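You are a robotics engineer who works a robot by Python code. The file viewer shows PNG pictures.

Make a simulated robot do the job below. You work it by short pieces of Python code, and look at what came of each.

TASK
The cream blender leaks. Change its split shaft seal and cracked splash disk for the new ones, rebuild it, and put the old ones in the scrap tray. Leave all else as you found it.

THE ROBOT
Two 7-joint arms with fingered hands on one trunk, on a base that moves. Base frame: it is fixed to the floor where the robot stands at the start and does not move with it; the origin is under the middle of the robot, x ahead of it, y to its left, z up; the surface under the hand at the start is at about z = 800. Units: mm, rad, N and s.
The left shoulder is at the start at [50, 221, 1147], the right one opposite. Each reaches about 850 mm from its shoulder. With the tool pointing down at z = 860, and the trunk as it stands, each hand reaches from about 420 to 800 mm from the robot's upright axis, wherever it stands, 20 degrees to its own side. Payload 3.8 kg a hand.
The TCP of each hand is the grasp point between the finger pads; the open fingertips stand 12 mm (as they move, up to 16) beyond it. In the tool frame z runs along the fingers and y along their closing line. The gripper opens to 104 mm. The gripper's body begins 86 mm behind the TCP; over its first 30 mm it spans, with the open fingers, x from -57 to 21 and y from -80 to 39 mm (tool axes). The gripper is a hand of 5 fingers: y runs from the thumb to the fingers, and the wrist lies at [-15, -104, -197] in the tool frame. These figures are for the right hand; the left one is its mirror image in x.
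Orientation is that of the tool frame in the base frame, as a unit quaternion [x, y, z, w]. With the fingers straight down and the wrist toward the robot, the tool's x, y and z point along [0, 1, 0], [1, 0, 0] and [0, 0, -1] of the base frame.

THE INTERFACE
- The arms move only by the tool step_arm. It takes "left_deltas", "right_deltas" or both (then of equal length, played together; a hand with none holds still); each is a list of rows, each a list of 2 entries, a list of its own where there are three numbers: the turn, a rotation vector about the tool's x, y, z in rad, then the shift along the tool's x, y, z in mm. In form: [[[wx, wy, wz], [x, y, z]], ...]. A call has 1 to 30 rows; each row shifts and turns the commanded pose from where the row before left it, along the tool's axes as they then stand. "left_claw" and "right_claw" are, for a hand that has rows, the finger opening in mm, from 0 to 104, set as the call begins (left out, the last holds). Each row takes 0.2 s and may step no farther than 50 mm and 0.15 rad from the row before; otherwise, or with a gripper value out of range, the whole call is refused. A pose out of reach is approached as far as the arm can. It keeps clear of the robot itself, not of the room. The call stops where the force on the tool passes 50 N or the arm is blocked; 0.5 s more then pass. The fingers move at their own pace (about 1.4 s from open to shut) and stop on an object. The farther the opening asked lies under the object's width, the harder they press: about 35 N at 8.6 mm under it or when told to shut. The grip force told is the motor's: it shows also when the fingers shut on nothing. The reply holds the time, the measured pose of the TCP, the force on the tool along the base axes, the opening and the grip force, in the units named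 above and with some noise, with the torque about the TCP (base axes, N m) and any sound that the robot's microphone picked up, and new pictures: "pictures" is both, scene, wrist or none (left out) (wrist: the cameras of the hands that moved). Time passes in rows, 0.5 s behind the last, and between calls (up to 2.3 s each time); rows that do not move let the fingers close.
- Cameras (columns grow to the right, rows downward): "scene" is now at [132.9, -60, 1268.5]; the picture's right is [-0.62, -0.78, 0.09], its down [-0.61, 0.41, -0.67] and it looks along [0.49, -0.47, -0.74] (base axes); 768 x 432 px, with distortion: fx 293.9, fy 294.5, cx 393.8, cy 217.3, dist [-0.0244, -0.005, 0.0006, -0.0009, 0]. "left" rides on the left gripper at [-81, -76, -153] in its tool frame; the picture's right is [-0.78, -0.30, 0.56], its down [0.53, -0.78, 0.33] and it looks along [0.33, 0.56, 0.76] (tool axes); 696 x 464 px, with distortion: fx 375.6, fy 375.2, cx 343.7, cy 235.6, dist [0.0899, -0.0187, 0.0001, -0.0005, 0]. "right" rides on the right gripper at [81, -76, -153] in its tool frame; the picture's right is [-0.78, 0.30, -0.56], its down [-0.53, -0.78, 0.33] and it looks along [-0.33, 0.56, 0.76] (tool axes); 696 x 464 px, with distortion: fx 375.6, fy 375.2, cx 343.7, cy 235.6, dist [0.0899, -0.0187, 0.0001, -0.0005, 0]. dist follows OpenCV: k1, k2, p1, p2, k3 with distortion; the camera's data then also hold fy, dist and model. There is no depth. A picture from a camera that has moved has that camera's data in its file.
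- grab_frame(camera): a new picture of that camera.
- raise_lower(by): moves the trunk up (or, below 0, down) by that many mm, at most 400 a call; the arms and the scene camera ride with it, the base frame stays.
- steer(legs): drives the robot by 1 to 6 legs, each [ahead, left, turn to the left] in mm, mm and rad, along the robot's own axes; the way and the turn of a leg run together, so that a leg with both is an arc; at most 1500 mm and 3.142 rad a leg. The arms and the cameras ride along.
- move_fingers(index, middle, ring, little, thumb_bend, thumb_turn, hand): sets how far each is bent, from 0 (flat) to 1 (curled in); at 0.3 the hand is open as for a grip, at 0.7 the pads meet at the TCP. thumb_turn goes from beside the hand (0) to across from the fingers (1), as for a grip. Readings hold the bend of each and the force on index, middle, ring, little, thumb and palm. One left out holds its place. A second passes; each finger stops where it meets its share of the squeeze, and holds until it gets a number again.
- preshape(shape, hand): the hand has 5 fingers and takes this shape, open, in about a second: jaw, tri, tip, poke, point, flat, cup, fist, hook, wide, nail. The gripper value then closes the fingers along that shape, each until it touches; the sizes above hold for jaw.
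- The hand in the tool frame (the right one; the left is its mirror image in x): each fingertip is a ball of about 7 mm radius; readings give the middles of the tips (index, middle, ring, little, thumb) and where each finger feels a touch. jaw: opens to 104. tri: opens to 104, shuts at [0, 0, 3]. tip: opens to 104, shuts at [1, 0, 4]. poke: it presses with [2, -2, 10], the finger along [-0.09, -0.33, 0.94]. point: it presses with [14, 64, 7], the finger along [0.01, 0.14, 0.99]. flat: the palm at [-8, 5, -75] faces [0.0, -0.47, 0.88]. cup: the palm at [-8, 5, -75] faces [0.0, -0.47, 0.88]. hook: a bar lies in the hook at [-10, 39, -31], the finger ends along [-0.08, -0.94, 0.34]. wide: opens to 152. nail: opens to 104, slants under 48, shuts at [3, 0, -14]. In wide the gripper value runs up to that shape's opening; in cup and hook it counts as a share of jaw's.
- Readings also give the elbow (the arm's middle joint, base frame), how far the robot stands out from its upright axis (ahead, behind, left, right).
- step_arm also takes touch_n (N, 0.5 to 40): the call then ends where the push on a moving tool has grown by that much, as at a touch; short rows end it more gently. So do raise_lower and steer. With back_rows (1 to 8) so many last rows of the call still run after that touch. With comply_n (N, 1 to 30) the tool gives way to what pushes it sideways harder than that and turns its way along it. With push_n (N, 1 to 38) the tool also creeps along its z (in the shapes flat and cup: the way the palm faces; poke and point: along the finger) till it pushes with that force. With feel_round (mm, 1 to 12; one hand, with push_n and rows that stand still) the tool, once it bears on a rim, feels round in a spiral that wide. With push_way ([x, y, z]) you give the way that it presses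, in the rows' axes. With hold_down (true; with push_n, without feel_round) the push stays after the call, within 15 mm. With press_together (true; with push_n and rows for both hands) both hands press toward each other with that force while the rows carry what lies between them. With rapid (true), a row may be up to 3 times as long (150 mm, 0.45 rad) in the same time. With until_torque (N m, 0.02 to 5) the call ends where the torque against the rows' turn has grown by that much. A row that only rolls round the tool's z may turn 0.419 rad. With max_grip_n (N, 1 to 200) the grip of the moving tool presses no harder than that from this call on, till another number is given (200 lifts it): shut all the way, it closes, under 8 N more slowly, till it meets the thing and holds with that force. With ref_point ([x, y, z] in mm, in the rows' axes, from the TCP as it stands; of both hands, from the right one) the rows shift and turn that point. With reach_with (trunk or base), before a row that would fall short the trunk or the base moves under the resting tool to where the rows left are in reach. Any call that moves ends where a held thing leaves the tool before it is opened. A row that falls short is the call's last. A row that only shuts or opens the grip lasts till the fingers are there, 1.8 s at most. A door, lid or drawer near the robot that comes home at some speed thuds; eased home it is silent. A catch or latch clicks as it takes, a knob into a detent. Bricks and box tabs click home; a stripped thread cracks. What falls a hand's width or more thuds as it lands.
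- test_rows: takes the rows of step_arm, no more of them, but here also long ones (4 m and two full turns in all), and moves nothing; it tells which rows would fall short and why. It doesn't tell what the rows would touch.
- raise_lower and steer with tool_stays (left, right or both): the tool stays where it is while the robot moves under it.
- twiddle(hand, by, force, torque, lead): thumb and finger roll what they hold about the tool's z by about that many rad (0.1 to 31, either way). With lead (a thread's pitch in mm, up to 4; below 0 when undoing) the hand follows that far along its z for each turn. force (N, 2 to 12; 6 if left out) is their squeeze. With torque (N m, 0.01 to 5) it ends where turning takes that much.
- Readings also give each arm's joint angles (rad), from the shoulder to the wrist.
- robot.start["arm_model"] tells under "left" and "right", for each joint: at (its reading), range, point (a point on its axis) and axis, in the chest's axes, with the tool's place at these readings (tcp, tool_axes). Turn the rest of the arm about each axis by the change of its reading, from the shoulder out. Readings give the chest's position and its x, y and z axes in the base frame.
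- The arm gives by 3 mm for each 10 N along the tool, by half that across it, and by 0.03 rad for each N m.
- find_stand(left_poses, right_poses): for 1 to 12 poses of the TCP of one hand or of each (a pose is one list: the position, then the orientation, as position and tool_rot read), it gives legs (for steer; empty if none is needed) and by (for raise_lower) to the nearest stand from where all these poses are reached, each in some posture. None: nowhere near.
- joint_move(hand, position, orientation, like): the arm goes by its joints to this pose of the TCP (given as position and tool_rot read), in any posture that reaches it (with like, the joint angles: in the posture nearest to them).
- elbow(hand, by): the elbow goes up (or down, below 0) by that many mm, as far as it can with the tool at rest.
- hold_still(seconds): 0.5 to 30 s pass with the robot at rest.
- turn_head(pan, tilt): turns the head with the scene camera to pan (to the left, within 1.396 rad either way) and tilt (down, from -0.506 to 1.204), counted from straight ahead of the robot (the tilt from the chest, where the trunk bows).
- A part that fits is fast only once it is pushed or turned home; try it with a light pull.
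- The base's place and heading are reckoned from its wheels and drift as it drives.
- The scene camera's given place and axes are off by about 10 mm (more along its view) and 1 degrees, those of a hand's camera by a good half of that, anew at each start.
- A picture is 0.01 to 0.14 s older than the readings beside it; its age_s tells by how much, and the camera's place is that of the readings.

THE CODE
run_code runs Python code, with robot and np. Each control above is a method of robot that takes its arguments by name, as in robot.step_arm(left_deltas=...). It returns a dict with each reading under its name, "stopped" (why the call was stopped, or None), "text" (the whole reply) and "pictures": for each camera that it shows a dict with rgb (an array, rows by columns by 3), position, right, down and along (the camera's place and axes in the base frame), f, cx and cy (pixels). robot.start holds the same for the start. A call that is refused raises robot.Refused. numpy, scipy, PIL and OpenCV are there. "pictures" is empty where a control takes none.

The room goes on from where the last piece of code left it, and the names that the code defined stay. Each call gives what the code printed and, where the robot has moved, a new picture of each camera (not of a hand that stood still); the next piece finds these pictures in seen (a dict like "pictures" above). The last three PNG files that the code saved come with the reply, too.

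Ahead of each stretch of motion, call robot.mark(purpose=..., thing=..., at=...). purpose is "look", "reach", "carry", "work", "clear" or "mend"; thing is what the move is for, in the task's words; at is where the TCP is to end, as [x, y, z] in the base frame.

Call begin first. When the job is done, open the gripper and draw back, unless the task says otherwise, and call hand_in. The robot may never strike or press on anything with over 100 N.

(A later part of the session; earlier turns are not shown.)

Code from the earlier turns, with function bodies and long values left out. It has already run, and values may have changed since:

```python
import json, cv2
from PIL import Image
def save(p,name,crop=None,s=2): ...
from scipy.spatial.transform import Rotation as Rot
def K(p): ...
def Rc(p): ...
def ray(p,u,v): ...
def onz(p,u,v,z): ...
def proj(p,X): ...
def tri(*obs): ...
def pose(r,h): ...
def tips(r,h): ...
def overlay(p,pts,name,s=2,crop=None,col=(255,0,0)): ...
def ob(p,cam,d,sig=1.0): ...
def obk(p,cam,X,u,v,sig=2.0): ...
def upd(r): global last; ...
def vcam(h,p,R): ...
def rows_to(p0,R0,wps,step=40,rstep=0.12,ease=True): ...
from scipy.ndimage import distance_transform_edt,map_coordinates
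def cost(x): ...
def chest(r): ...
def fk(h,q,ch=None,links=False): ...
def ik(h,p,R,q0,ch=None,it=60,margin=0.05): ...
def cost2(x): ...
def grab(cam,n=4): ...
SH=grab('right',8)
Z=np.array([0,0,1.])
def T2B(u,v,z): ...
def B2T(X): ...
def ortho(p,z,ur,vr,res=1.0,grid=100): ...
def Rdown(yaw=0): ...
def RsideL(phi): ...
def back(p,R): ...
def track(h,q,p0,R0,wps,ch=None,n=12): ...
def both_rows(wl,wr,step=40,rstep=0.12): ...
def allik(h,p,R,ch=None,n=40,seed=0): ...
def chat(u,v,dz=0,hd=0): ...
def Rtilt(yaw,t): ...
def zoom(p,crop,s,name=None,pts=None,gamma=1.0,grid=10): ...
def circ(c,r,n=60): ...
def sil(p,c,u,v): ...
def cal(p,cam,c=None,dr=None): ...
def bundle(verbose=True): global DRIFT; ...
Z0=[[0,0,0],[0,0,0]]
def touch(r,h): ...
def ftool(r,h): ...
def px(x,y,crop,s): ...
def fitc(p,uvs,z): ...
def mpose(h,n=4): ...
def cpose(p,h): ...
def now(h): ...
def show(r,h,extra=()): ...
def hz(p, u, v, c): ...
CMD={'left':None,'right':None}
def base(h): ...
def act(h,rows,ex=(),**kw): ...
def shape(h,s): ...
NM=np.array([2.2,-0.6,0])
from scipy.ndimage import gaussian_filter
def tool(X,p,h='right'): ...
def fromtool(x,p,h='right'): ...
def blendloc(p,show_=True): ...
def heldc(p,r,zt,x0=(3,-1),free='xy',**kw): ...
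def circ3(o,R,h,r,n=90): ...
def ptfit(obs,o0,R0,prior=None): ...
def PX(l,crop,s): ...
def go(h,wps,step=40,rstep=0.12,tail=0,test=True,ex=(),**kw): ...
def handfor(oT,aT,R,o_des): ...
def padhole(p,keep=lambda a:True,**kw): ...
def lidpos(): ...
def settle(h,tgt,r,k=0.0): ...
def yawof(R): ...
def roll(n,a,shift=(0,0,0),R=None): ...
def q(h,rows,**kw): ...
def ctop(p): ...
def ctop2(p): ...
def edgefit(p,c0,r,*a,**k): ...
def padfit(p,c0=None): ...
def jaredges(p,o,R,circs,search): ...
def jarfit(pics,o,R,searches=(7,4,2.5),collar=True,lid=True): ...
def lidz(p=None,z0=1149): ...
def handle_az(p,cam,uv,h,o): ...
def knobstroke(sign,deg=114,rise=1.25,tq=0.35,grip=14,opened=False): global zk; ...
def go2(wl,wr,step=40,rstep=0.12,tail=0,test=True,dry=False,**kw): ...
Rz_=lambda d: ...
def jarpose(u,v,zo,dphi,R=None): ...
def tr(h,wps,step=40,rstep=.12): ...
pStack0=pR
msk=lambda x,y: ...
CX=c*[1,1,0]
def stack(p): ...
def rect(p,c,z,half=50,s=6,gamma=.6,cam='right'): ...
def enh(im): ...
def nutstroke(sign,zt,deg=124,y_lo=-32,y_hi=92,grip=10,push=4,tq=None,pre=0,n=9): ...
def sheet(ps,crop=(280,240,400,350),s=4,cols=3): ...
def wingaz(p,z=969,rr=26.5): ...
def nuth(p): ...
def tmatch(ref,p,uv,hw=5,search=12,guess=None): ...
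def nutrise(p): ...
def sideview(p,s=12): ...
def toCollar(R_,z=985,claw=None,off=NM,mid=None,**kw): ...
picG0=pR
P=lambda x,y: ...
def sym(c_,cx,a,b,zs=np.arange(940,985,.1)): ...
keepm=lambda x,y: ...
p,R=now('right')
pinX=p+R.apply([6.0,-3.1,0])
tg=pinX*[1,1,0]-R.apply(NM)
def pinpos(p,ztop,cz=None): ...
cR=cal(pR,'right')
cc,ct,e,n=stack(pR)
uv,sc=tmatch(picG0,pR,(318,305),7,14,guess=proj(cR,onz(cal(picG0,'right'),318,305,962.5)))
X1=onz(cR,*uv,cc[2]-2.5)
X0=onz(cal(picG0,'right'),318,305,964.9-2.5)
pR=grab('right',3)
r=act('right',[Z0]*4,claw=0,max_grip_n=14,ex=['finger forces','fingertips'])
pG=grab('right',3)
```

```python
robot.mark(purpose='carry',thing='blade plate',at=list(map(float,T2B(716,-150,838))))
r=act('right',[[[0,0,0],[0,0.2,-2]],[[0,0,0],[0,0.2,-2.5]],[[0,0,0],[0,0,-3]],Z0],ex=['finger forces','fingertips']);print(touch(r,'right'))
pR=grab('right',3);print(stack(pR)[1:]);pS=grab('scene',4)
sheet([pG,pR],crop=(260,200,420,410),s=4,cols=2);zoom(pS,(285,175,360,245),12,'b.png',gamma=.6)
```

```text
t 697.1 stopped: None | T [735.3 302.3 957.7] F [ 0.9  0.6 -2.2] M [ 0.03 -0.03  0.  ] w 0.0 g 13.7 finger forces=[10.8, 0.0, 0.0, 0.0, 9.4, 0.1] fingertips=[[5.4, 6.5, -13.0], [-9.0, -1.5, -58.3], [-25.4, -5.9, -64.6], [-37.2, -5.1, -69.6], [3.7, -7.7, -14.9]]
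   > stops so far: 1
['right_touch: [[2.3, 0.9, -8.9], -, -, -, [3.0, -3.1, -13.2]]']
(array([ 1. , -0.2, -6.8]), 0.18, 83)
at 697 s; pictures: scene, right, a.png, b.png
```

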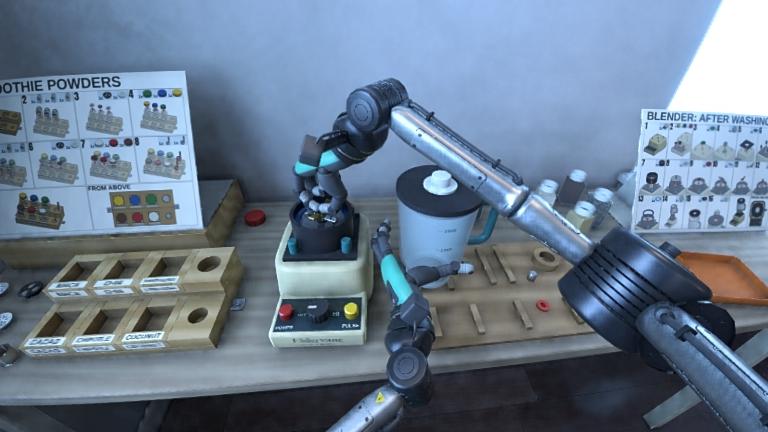

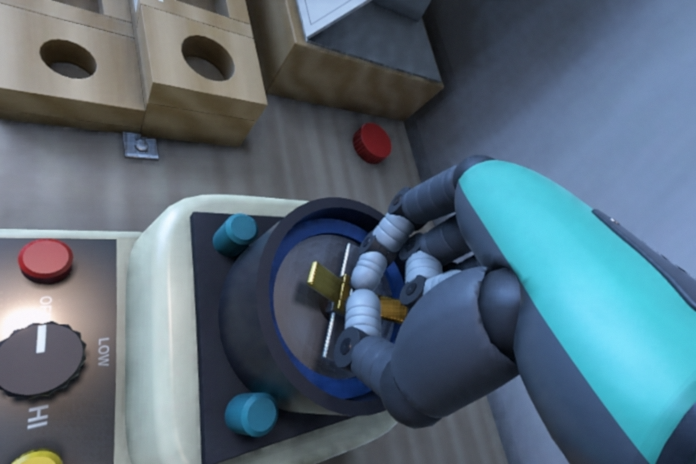

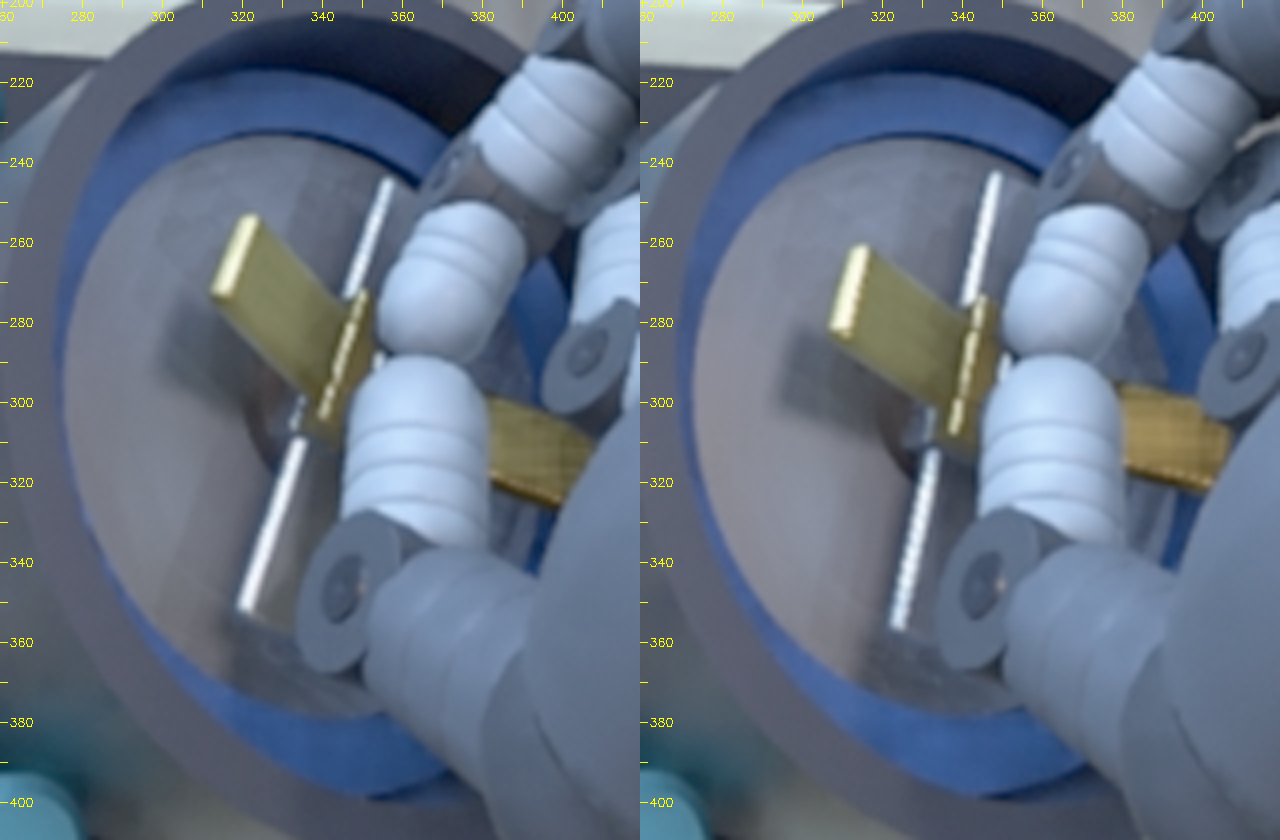

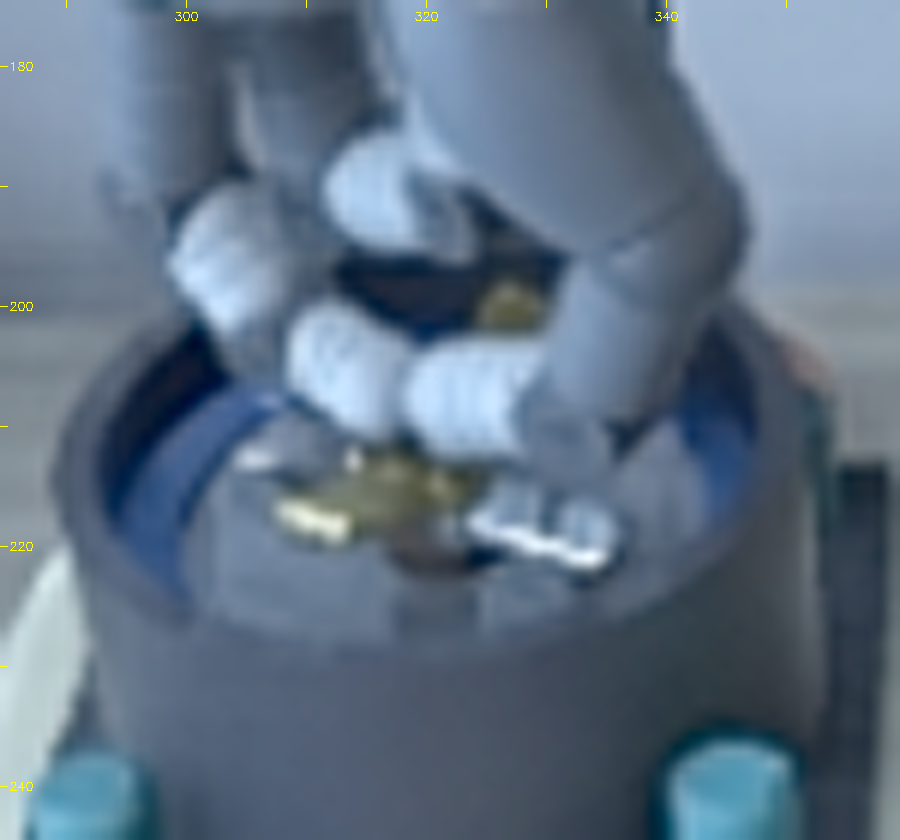

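```python
pH0=pR
r=act('right',[[[0,0,0],[0,0,-5]]]*2+[[[0,0,0],[0,0,-7]]]*2+[Z0],ex=['finger forces','fingertips']);print(touch(r,'right'))
pR=grab('right',3);pS=grab('scene',4);pL=grab('left',3)
sheet([pH0,pR],crop=(260,200,420,410),s=4,cols=2);zoom(pS,(285,160,360,245),12,'b.png',gamma=.6);zoom(pL,(0,0,300,200),3,'c.png',gamma=.5)
```

```text
t 698.2 stopped: None | T [733.1 302.2 984.2] F [ 0.3  0.5 -2.3] M [-0.   -0.01  0.  ] w 0.0 g 14.0 finger forces=[12.0, 0.0, 0.0, 0.0, 12.2, 0.1] fingertips=[[4.3, 6.1, -12.8], [-9.0, -1.5, -58.3], [-25.4, -5.9, -64.6], [-37.2, -5.1, -69.6], [1.6, -8.8, -15.4]]
   > stops so far: 1
['right_touch: [[1.9, 1.1, -9.4], -, -, -, [2.2, -2.8, -11.5]]']
at 698 s; pictures: scene, right, a.png, b.png, c.png
```

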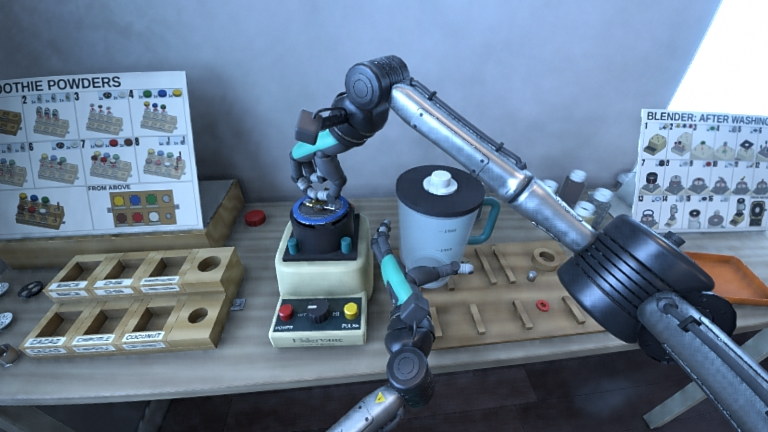

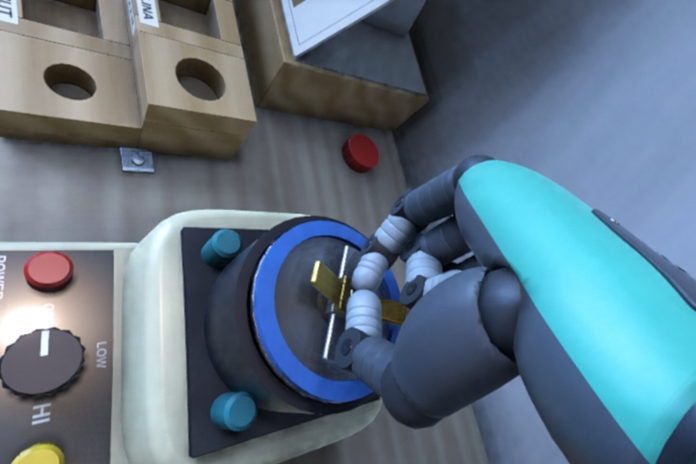

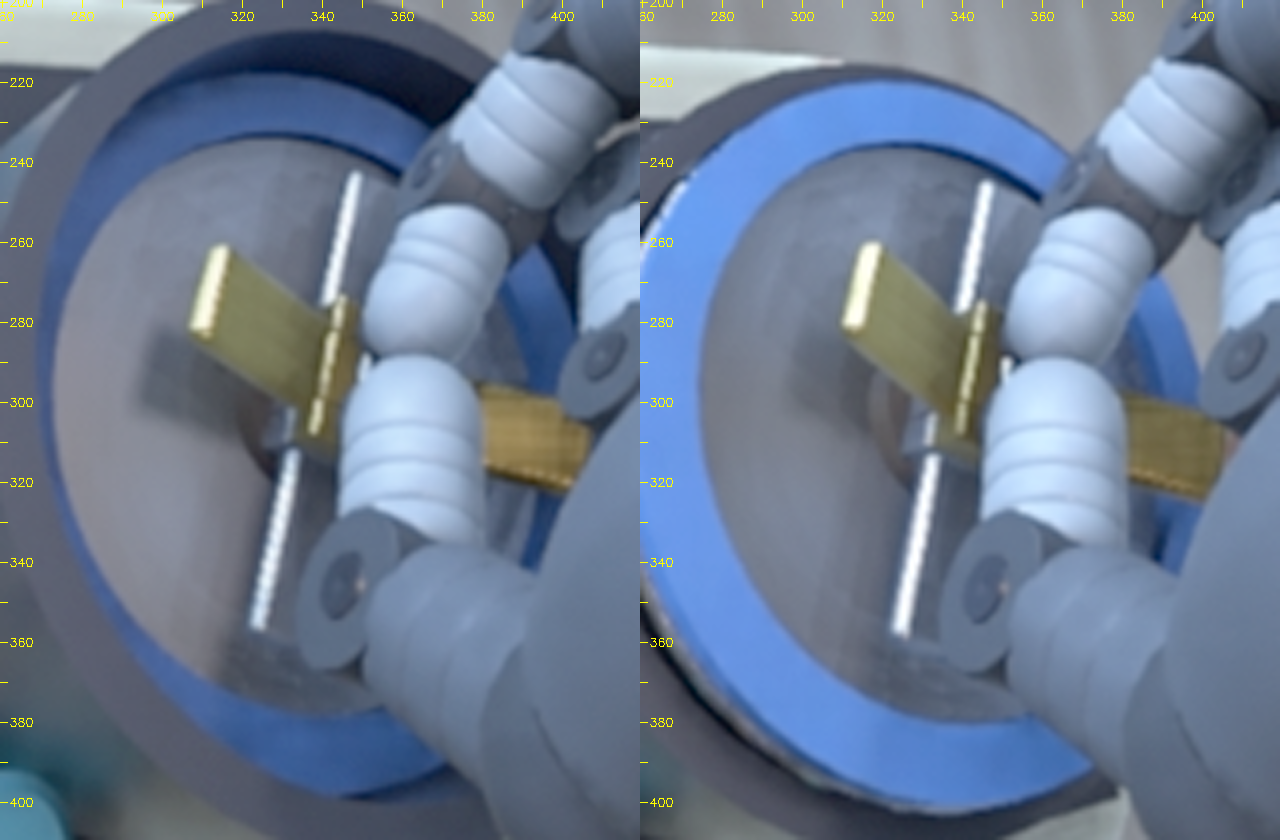

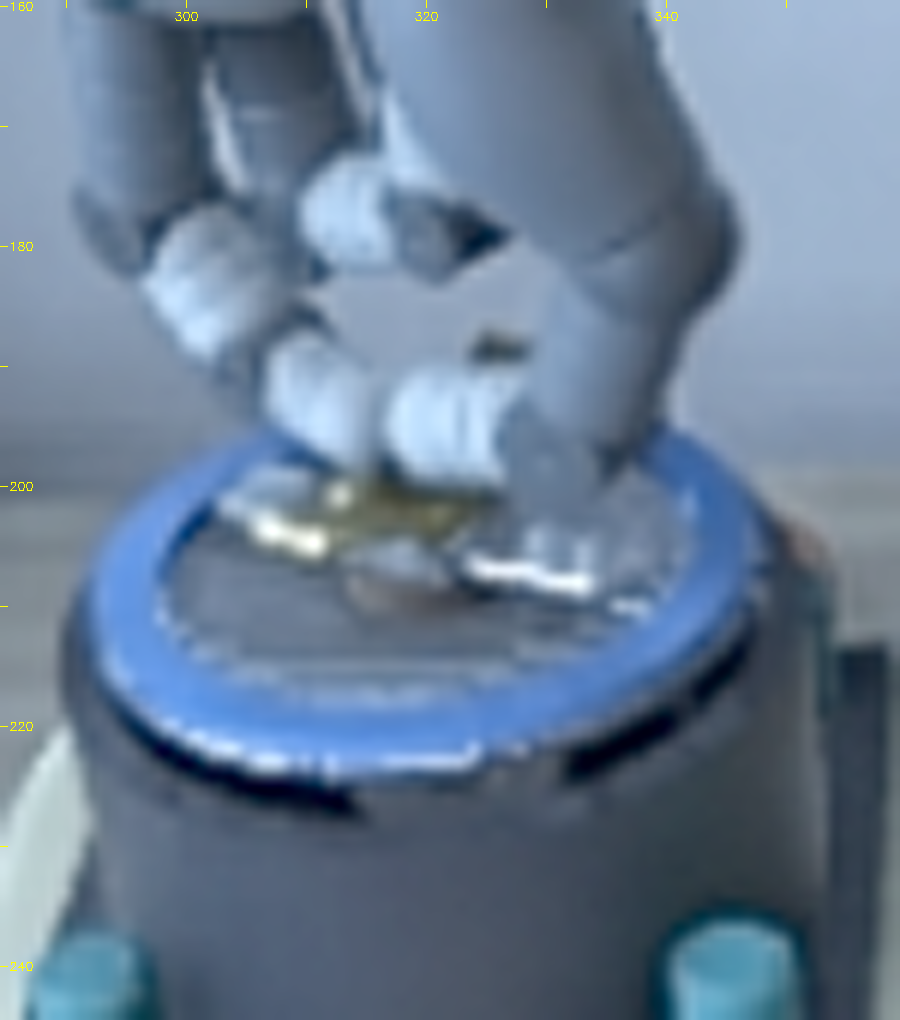

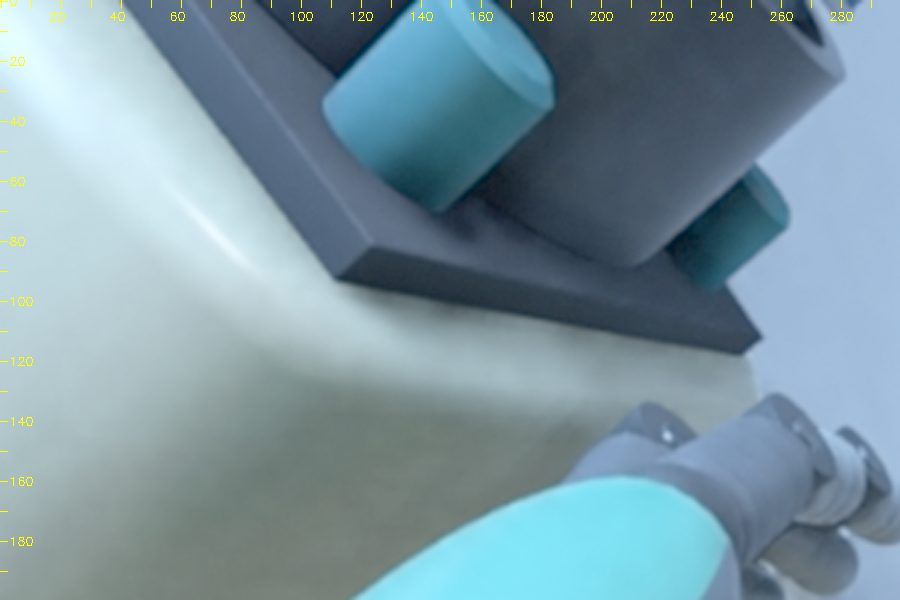

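```python
def ringfit(pics,o,R,circs,searches=(5,3,2)):
    for s in searches:
        obs=[]
        for p,cam in pics: obs+=jaredges(cal(p,cam),o,R,[(h,r_,'all') for h,r_ in circs],s*(.5 if cam=='scene' else 1))
        o,R,e=ptfit(obs,o,R)
    return o,R,e
p,R=now('right')
for ro,ri in ((44.5,36.2),(45,36.5),(45.5,37)):
    og,Rg,e=ringfit([(pR,'right'),(pS,'scene')],p+R.apply([3,-1,3]),Rot.identity(),[(0,ro),(0,ri)]);print(ro,B2T(og).round(1),tool(og,pR).round(1),B2T(Rg.apply(Z)).round(3),R.inv().apply(Rg.apply(Z)).round(3),round(e,2))
RX=T2B(716,-150,0);CMD['right']=None;pPlate0=pR
R50=Rdown(50)
r=go('right',[(p+Z*18,R),(p+T2B(-4,-8,42),R),(T2B(700,255,1058),R),(T2B(635,120,1072),R50),(T2B(640,20,1055),R50),(T2B(690,-105,985),R50),(RX+Z*925-R50.apply([3,-1,0]),R50),(RX+Z*890-R50.apply([3,-1,0]),R50),(RX+Z*872-R50.apply([3,-1,0]),R50)],step=30,tail=1,ex=['finger forces','fingertips']);print(touch(r,'right'))
pR=grab('right',3);pS=grab('scene',4);p,R=now('right')
og,Rg,e=ringfit([(pR,'right'),(pS,'scene')],p+R.apply([3,-1,3]),Rot.identity(),[(0,45),(0,36.5)]);print(B2T(og).round(1),tool(og,pR).round(1),B2T(Rg.apply(Z)).round(3),R.inv().apply(Rg.apply(Z)).round(3),round(e,2))
sheet([pPlate0,pR],crop=(240,200,420,410),s=4,cols=2);zoom(cal(pS,'scene'),(505,205,595,290),11,'b.png',gamma=.6,pts=np.r_[circ(RX+Z*829,26,30),circ3(og,Rg,0,45,40)])
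```

```text
44.5 [729.  301.8 982. ] [ 3.  -2.8  2.2] [-0.07  0.03  1.  ] [ 0.07 -0.01 -1.  ] 0.56
45 [729.8 301.9 981.1] [ 2.5 -2.2  3.1] [-0.07  0.03  1.  ] [ 0.07 -0.01 -1.  ] 0.54
45.5 [730.7 302.1 980.1] [ 1.9 -1.6  4. ] [-0.05  0.02  1.  ] [ 0.06 -0.01 -1.  ] 0.52
t 704.0 stopped: None | T [ 720.1 -150.6  871.6] F [-0.3  0.3 -1.2] M [ 0.01 -0.   -0.01] w 0.0 g 13.8 finger forces=[11.2, 0.1, 0.0, 0.0, 10.9, 0.0] fingertips=[[4.5, 6.5, -13.6], [-7.6, -2.5, -57.7], [-25.4, -5.9, -64.6], [-37.2, -5.1, -69.6], [2.7, -9.1, -14.6]]
   > stops so far: 1
['right_touch: [[2.3, 0.5, -9.9], -, -, -, [1.8, -4.2, -11.5]]']
[ 714.9 -150.2  870. ] [ 4.3 -3.   1.6] [-0.01 -0.01  1.  ] [ 0.   -0.02 -1.  ] 0.65
at 704 s; pictures: scene, right, a.png, b.png
```

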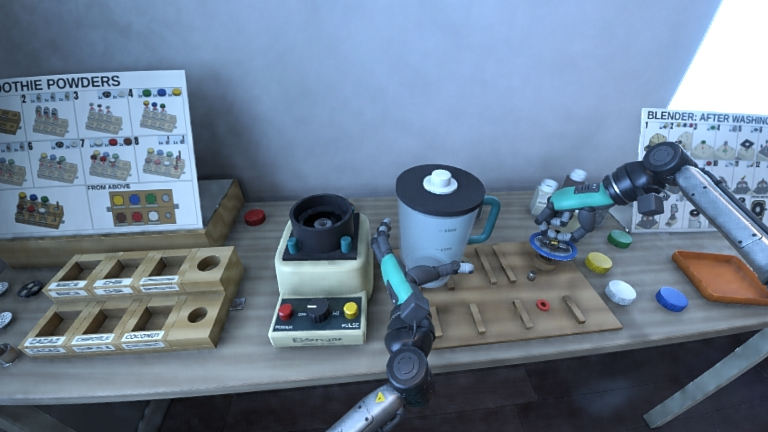

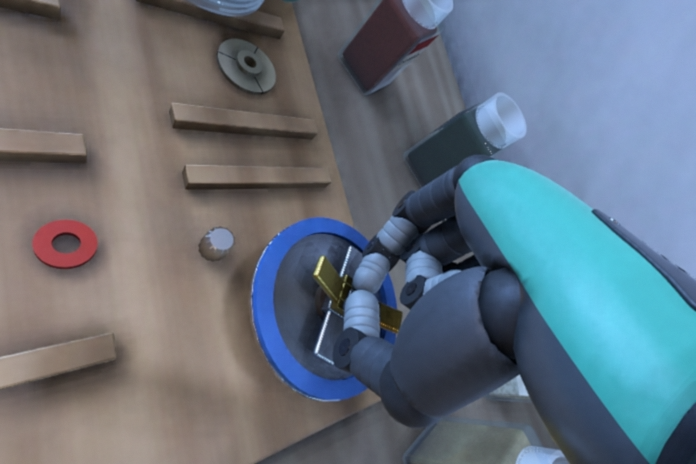

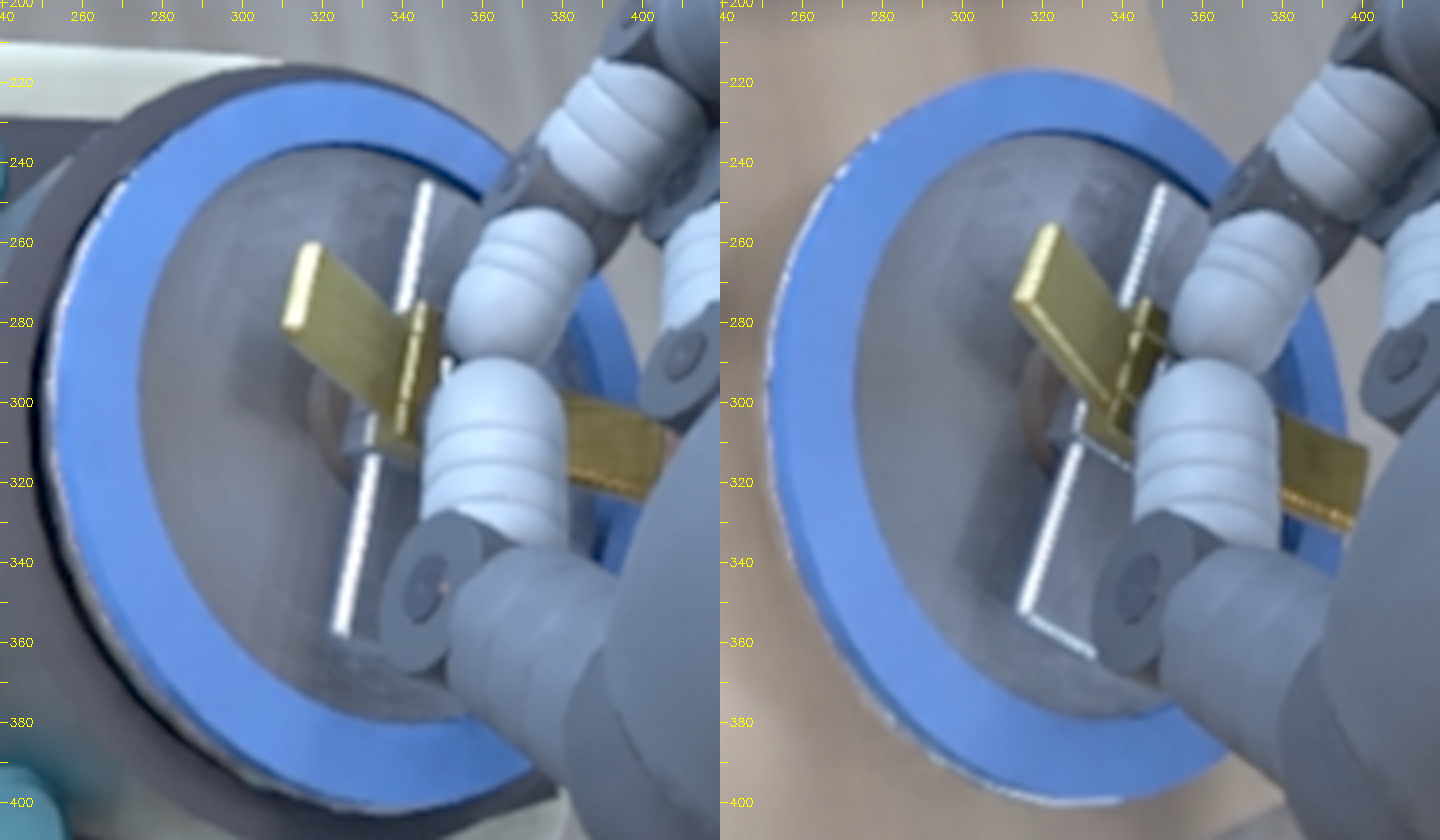

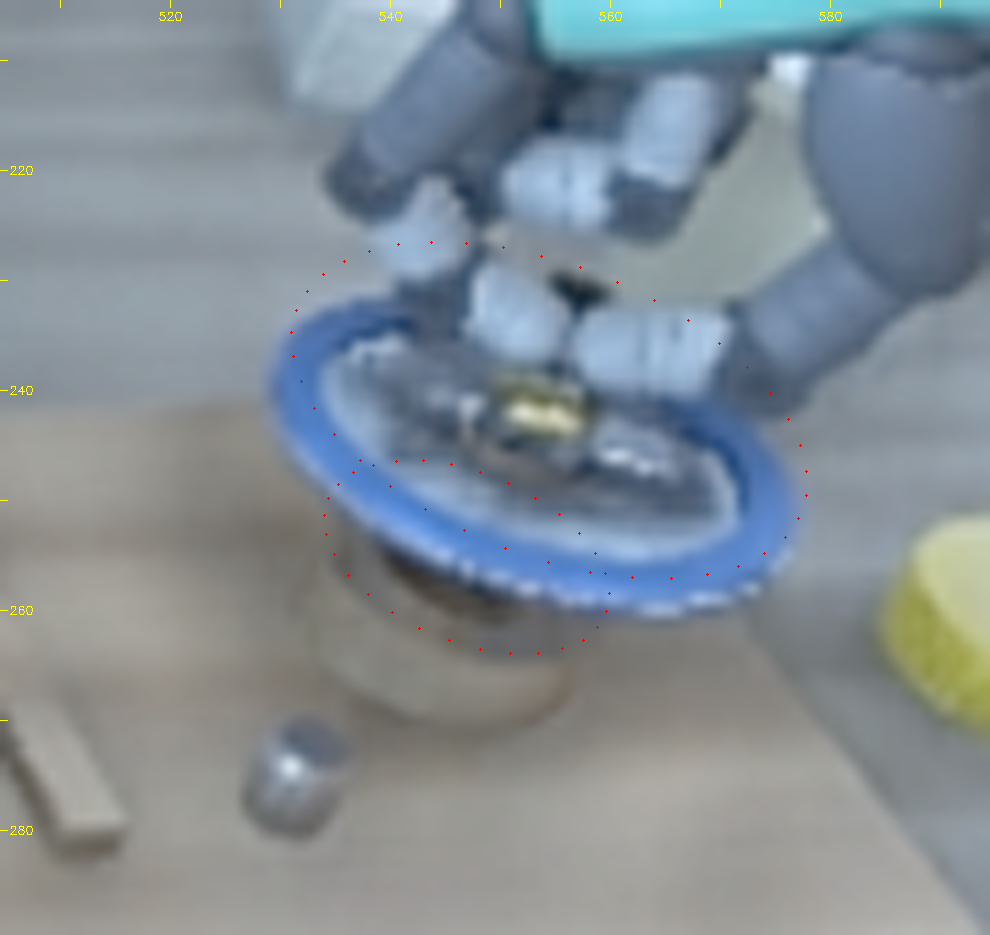

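```python
cS=cal(pS,'scene');cR=cal(pR,'right')
sp=PX([(270,385),(330,310),(400,298),(300,455),(400,535),(520,585),(650,607),(760,585),(800,520),(770,450),(700,408)],(505,205),11)
rp=PX([(1040-720,68),(900-720,115),(810-720,235),(772-720,390),(800-720,570),(900-720,720),(1070-720,797),(1190-720,775),(1200-720,135),(1325-720,320)],(240,200),4)
rpi=PX([(1040-720,131),(920-720,190),(856-720,390),(900-720,590),(1000-720,690),(1170-720,175)],(240,200),4)
og,Rg,e=ptfit([(cS,0,45,sp),(cR,0,45,rp),(cR,0,36.5,rpi)],og,Rg);print(B2T(og).round(1),tool(og,pR).round(1),B2T(Rg.apply(Z)).round(3),R.inv().apply(Rg.apply(Z)).round(3),round(e,2))
og2,Rg2,e=ptfit([(cR,0,45,rp),(cR,0,36.5,rpi)],og,Rg);print(B2T(og2).round(1),tool(og2,pR).round(1),B2T(Rg2.apply(Z)).round(3),R.inv().apply(Rg2.apply(Z)).round(3),round(e,2))
print(B2T(p+R.apply([2.1,-1.8,-10.5])))
```

```text
[ 715.8 -149.5  862.3] [ 4.1 -1.9  9.4] [ 0.08 -0.04  1.  ] [-0.09  0.01 -1.  ] 0.91
[ 715.3 -149.6  863.4] [ 4.4 -2.3  8.3] [ 0.09 -0.05  0.99] [-0.11  0.01 -0.99] 0.62
[ 717.42 -150.59  882.13]
at 704 s; pictures: none, as the robot has not moved
```

```python
pc,Rc0=base('right')
r=go('right',[(pc+T2B(-0.5,0.2,-20),Rc0),(pc+T2B(-0.5,0.2,-40),Rc0)],step=4,touch_n=3,ex=['finger forces','fingertips']);print(touch(r,'right'))
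pR=grab('right',3);pS=grab('scene',4);p,R=now('right')
og,Rg,e=ringfit([(pR,'right')],p+R.apply([3,-2,8]),Rot.identity(),[(0,45),(0,36.5)]);print(B2T(og).round(1),tool(og,pR).round(1),B2T(Rg.apply(Z)).round(3),round(e,2))
zoom(cal(pR,'right'),(240,200,420,410),4,'a.png',gamma=.6,pts=np.r_[circ3(og,Rg,0,36.5,40),circ3(og,Rg,0,45,40)]);zoom(cal(pS,'scene'),(505,205,595,290),11,'b.png',gamma=.6,pts=np.r_[circ3(og,Rg,0,45,40)])
```

```text
t 706.5 stopped: stopped in row 10 (right hand): the force on the tool changed by as much as was asked; the commanded pose now lies on the row's line, as far along as the tool got | T [ 719.  -150.8  843.7] F [-0.6  0.3 -1.2] M [-0.03 -0.03  0.  ] w 0.0 g 13.7 finger forces=[12.0, 0.0, 0.0, 0.0, 11.4, 0.1] fingertips=[[5.6, 6.0, -14.4], [-8.2, -1.6, -57.8], [-25.4, -5.9, -64.6], [-37.2, -5.1, -69.6], [2.7, -9.1, -14.6]]
   > stops so far: 1
['right_touch: [[2.7, 0.7, -10.3], -, -, -, [3.1, -4.5, -11.7]]']
[ 713.3 -150.7  839.1] [ 4.4 -3.5  4.7] [0.09 0.03 0.99] 0.63
at 707 s; pictures: scene, right, a.png, b.png
```

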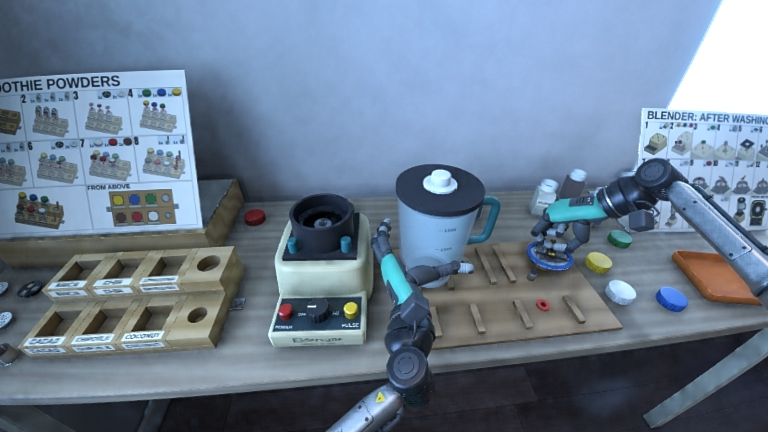

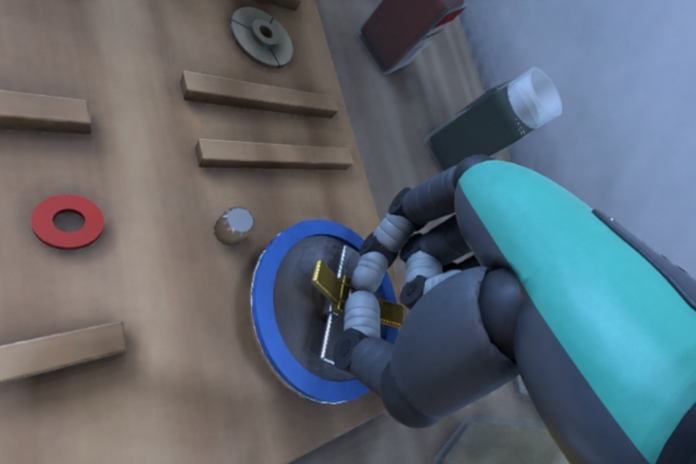

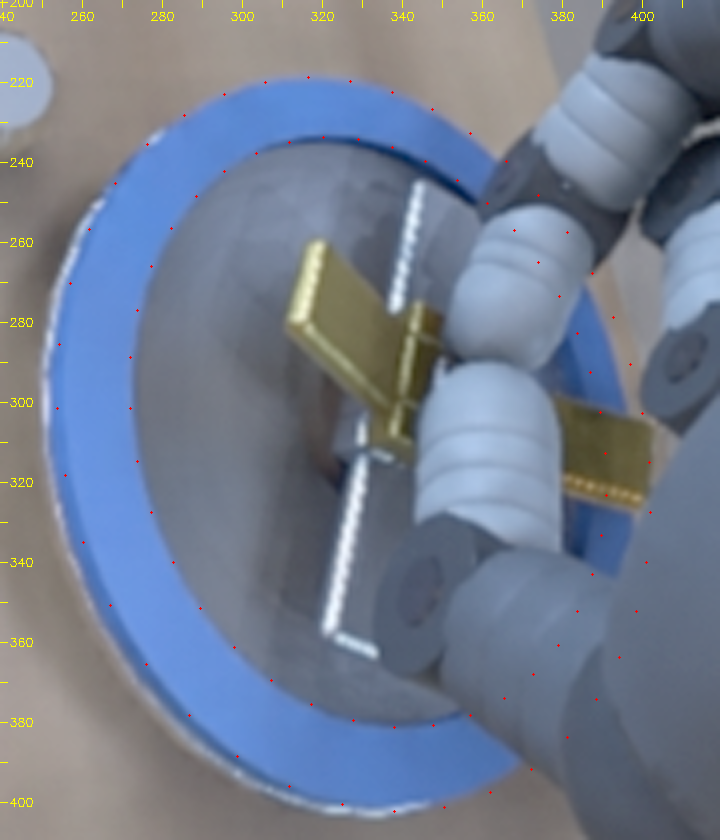

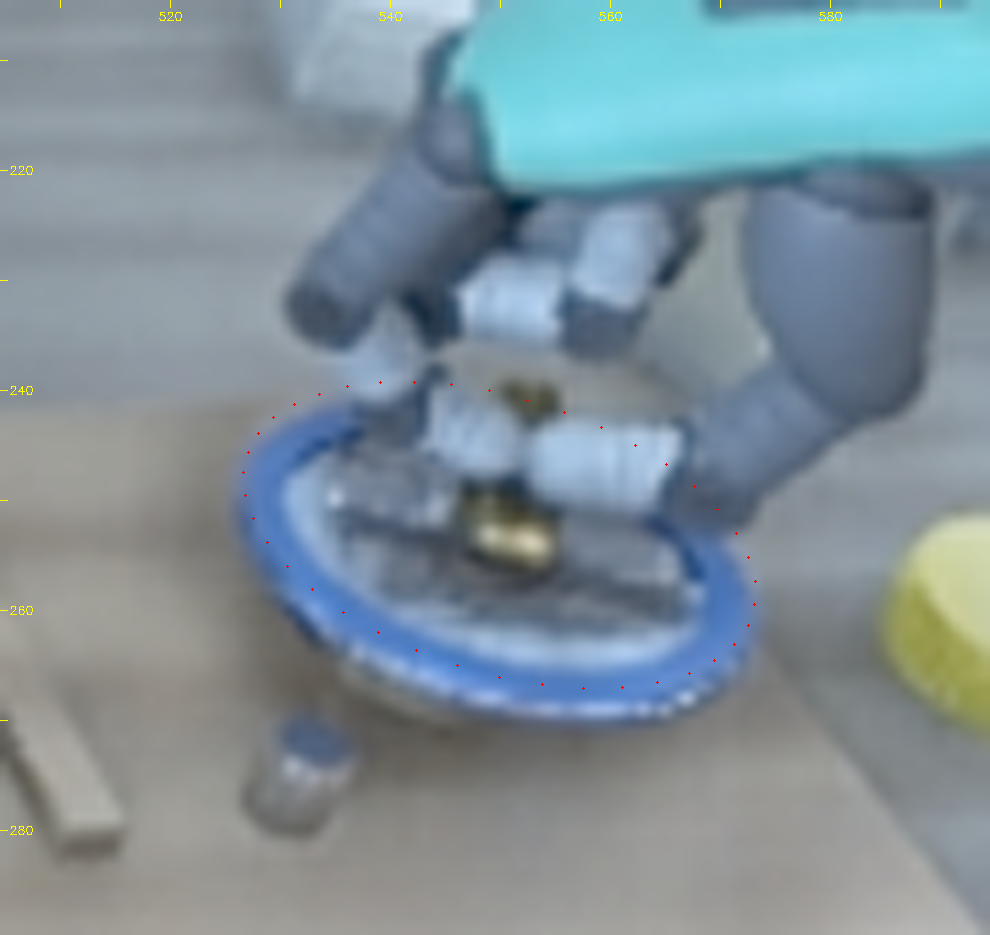

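```python
r=act('right',[Z0]*5,push_n=2,ex=['finger forces'])
pR1=grab('right',3)
robot.mark(purpose='clear',thing='blade plate',at=list(map(float,now('right')[0]+Z*8)))
r=act('right',[Z0,Z0,[[0,0,0],[0,0,-2]],[[0,0,0],[0,0,-4]],[[0,0,0],[0,0,-4]],Z0],claw=25,ex=['finger forces','fingertips'])
pR=grab('right',5);pS=grab('scene',4);p,R=now('right');cR=cal(pR,'right')
og,Rg,e=ringfit([(pR,'right')],T2B(715,-150,835),Rot.identity(),[(0,45),(0,36.5)]);print(B2T(og).round(1),tool(og,pR).round(1),B2T(Rg.apply(Z)).round(3),round(e,2))
zoom(cR,(230,200,420,410),5,'a.png',gamma=.6);zoom(cal(pS,'scene'),(505,205,595,290),11,'b.png',gamma=.6,pts=np.r_[circ(T2B(716,-150,835),45,40)])
```

```text
t 707.7 stopped: None | T [ 718.  -150.7  844.4] F [ 0.4 -0.   1.1] M [ 0.03 -0.03 -0.01] w 0.0 g 13.9 finger forces=[12.5, 0.0, 0.1, 0.1, 12.2, 0.0]
   > stops so far: 1
t 709.9 stopped: None | T [ 718.1 -150.4  851.4] F [ 0.8 -1.  -0.4] M [0.01 0.   0.01] w 26.2 g 0.1 finger forces=[0.0, 0.1, 0.0, 0.0, 0.1, 0.1] fingertips=[[2.4, 19.8, -13.9], [-7.0, -4.4, -48.1], [-24.9, -7.4, -54.7], [-36.0, -7.1, -62.2], [2.4, -20.6, -14.8]]
   > stops so far: 1
[ 713.1 -150.7  836.7] [ 3.6 -3.4 14.8] [ 0.11 -0.    0.99] 0.33
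at 710 s; pictures: scene, right, a.png, b.png
```

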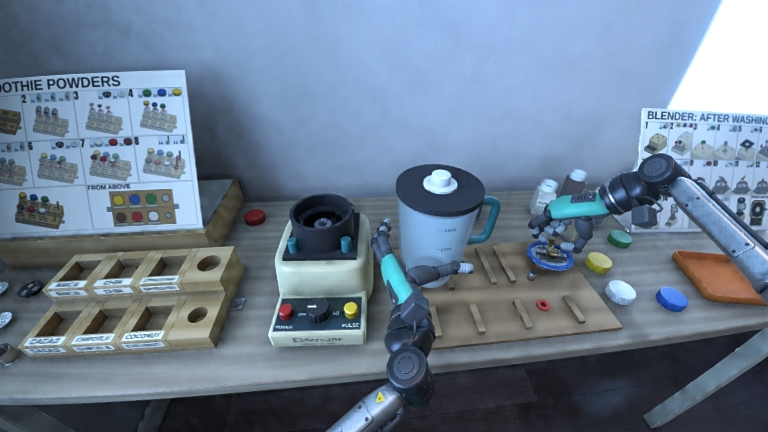

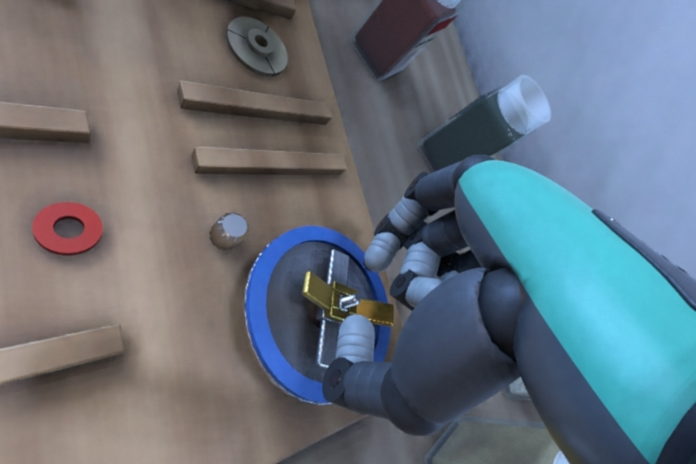

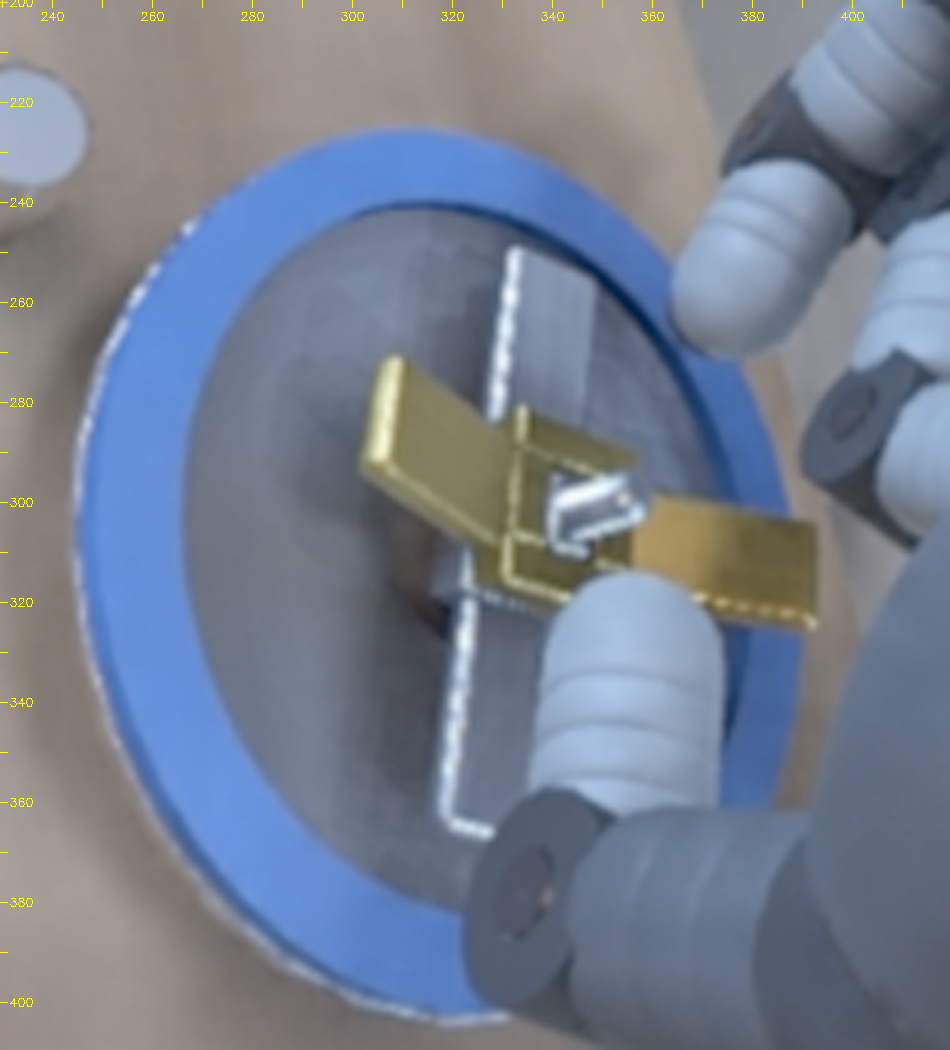

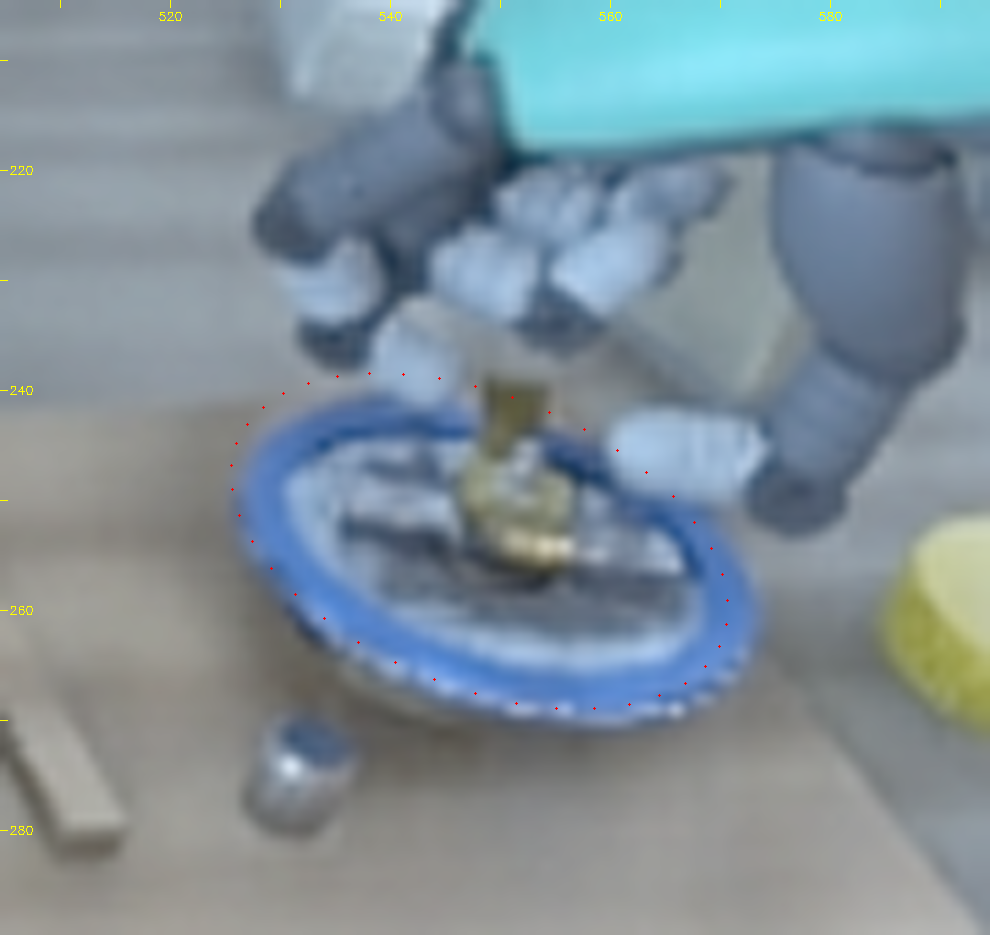

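```python
def gasket_pts(p,o,R,ri=36.5,ro=45.2,search=5):
    """top-face edges of the blue gasket, found by leaving its flat colour inward and outward"""
    c_=cal(p,'right');im=gaussian_filter(p['rgb'].astype(float),(.5,.5,0));inn=[];out=[]
    smp=lambda Q:np.stack([map_coordinates(im[...,j],[Q[:,1],Q[:,0]],order=1,mode='nearest') for j in range(3)],-1)
    for a in np.radians(np.arange(0,360,4)):
        d=R.apply([np.cos(a),np.sin(a),0]);rs=np.arange(30,52,.05);uv=proj(c_,o+rs[:,None]*d);C=smp(uv)
        m=np.argmin(abs(rs-(ri+ro)/2));c0=C[m-20:m+20].mean(0)
        if c0[2]-c0[0]<45 or C[m-20:m+20].std(0).max()>4: continue
        g=np.linalg.norm(np.gradient(gaussian_filter(C,(4,0)),axis=0),axis=1)
        for sg,L in ((-1,inn),(1,out)):
            j=m
            while 1<j<len(rs)-2 and not (np.linalg.norm(C[j]-c0)>10 and g[j]>=g[j+sg] and g[j]>=g[j-sg] and g[j]>.25): j+=sg
            if 1<j<len(rs)-2: L.append(uv[j])
    return c_,np.array(inn),np.array(out)
def gfit(p,o,R=None,outer=True,ri=36.5,ro=45.2):
    R=Rot.identity() if R is None else R
    for it in range(2):
        c_,inn,out=gasket_pts(p,o,R);o,R,e=ptfit([(c_,0,ri,inn)]+([(c_,0,ro,out)] if outer else []),o,R)
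    return o,R,e,inn,out
for nm,p_,o_,ou in [('collar0',pStack0,CX+Z*951,False),('collarG',picG0,T2B(732.4,303.9,950),False),('rest',pR,og,False),('rest',pR,og,True)]:
    o1,R1,e,inn,out=gfit(p_,o_,outer=ou);print(nm,B2T(o1).round(1),B2T(R1.apply(Z)).round(3),round(e,2),len(inn),len(out))
im=zoom(cR,(230,200,420,410),5,gamma=.6,pts=np.r_[circ3(o1,R1,0,36.5,60),circ3(o1,R1,0,45.2,60)])
for x,y in np.r_[inn,out]: cv2.circle(im,(int((x-230+.5)*5),int((y-200+.5)*5)),2,(0,255,0),-1)
Image.fromarray(im).save('a.png')
pS=grab('scene',8);zoom(pS,(290,185,360,245),14,'b.png',gamma=.5)
```

```text
collar0 [731.2 303.5 950.1] [-0.03  0.    1.  ] 0.87 49 49
collarG [729.5 303.4 953.9] [0.   0.08 1.  ] 0.82 27 27
rest [ 712.4 -151.   838.1] [0.12 0.01 0.99] 0.46 71 70
rest [ 713.  -150.8  837. ] [0.12 0.01 0.99] 0.69 71 71
at 710 s; pictures: a.png, b.png
```

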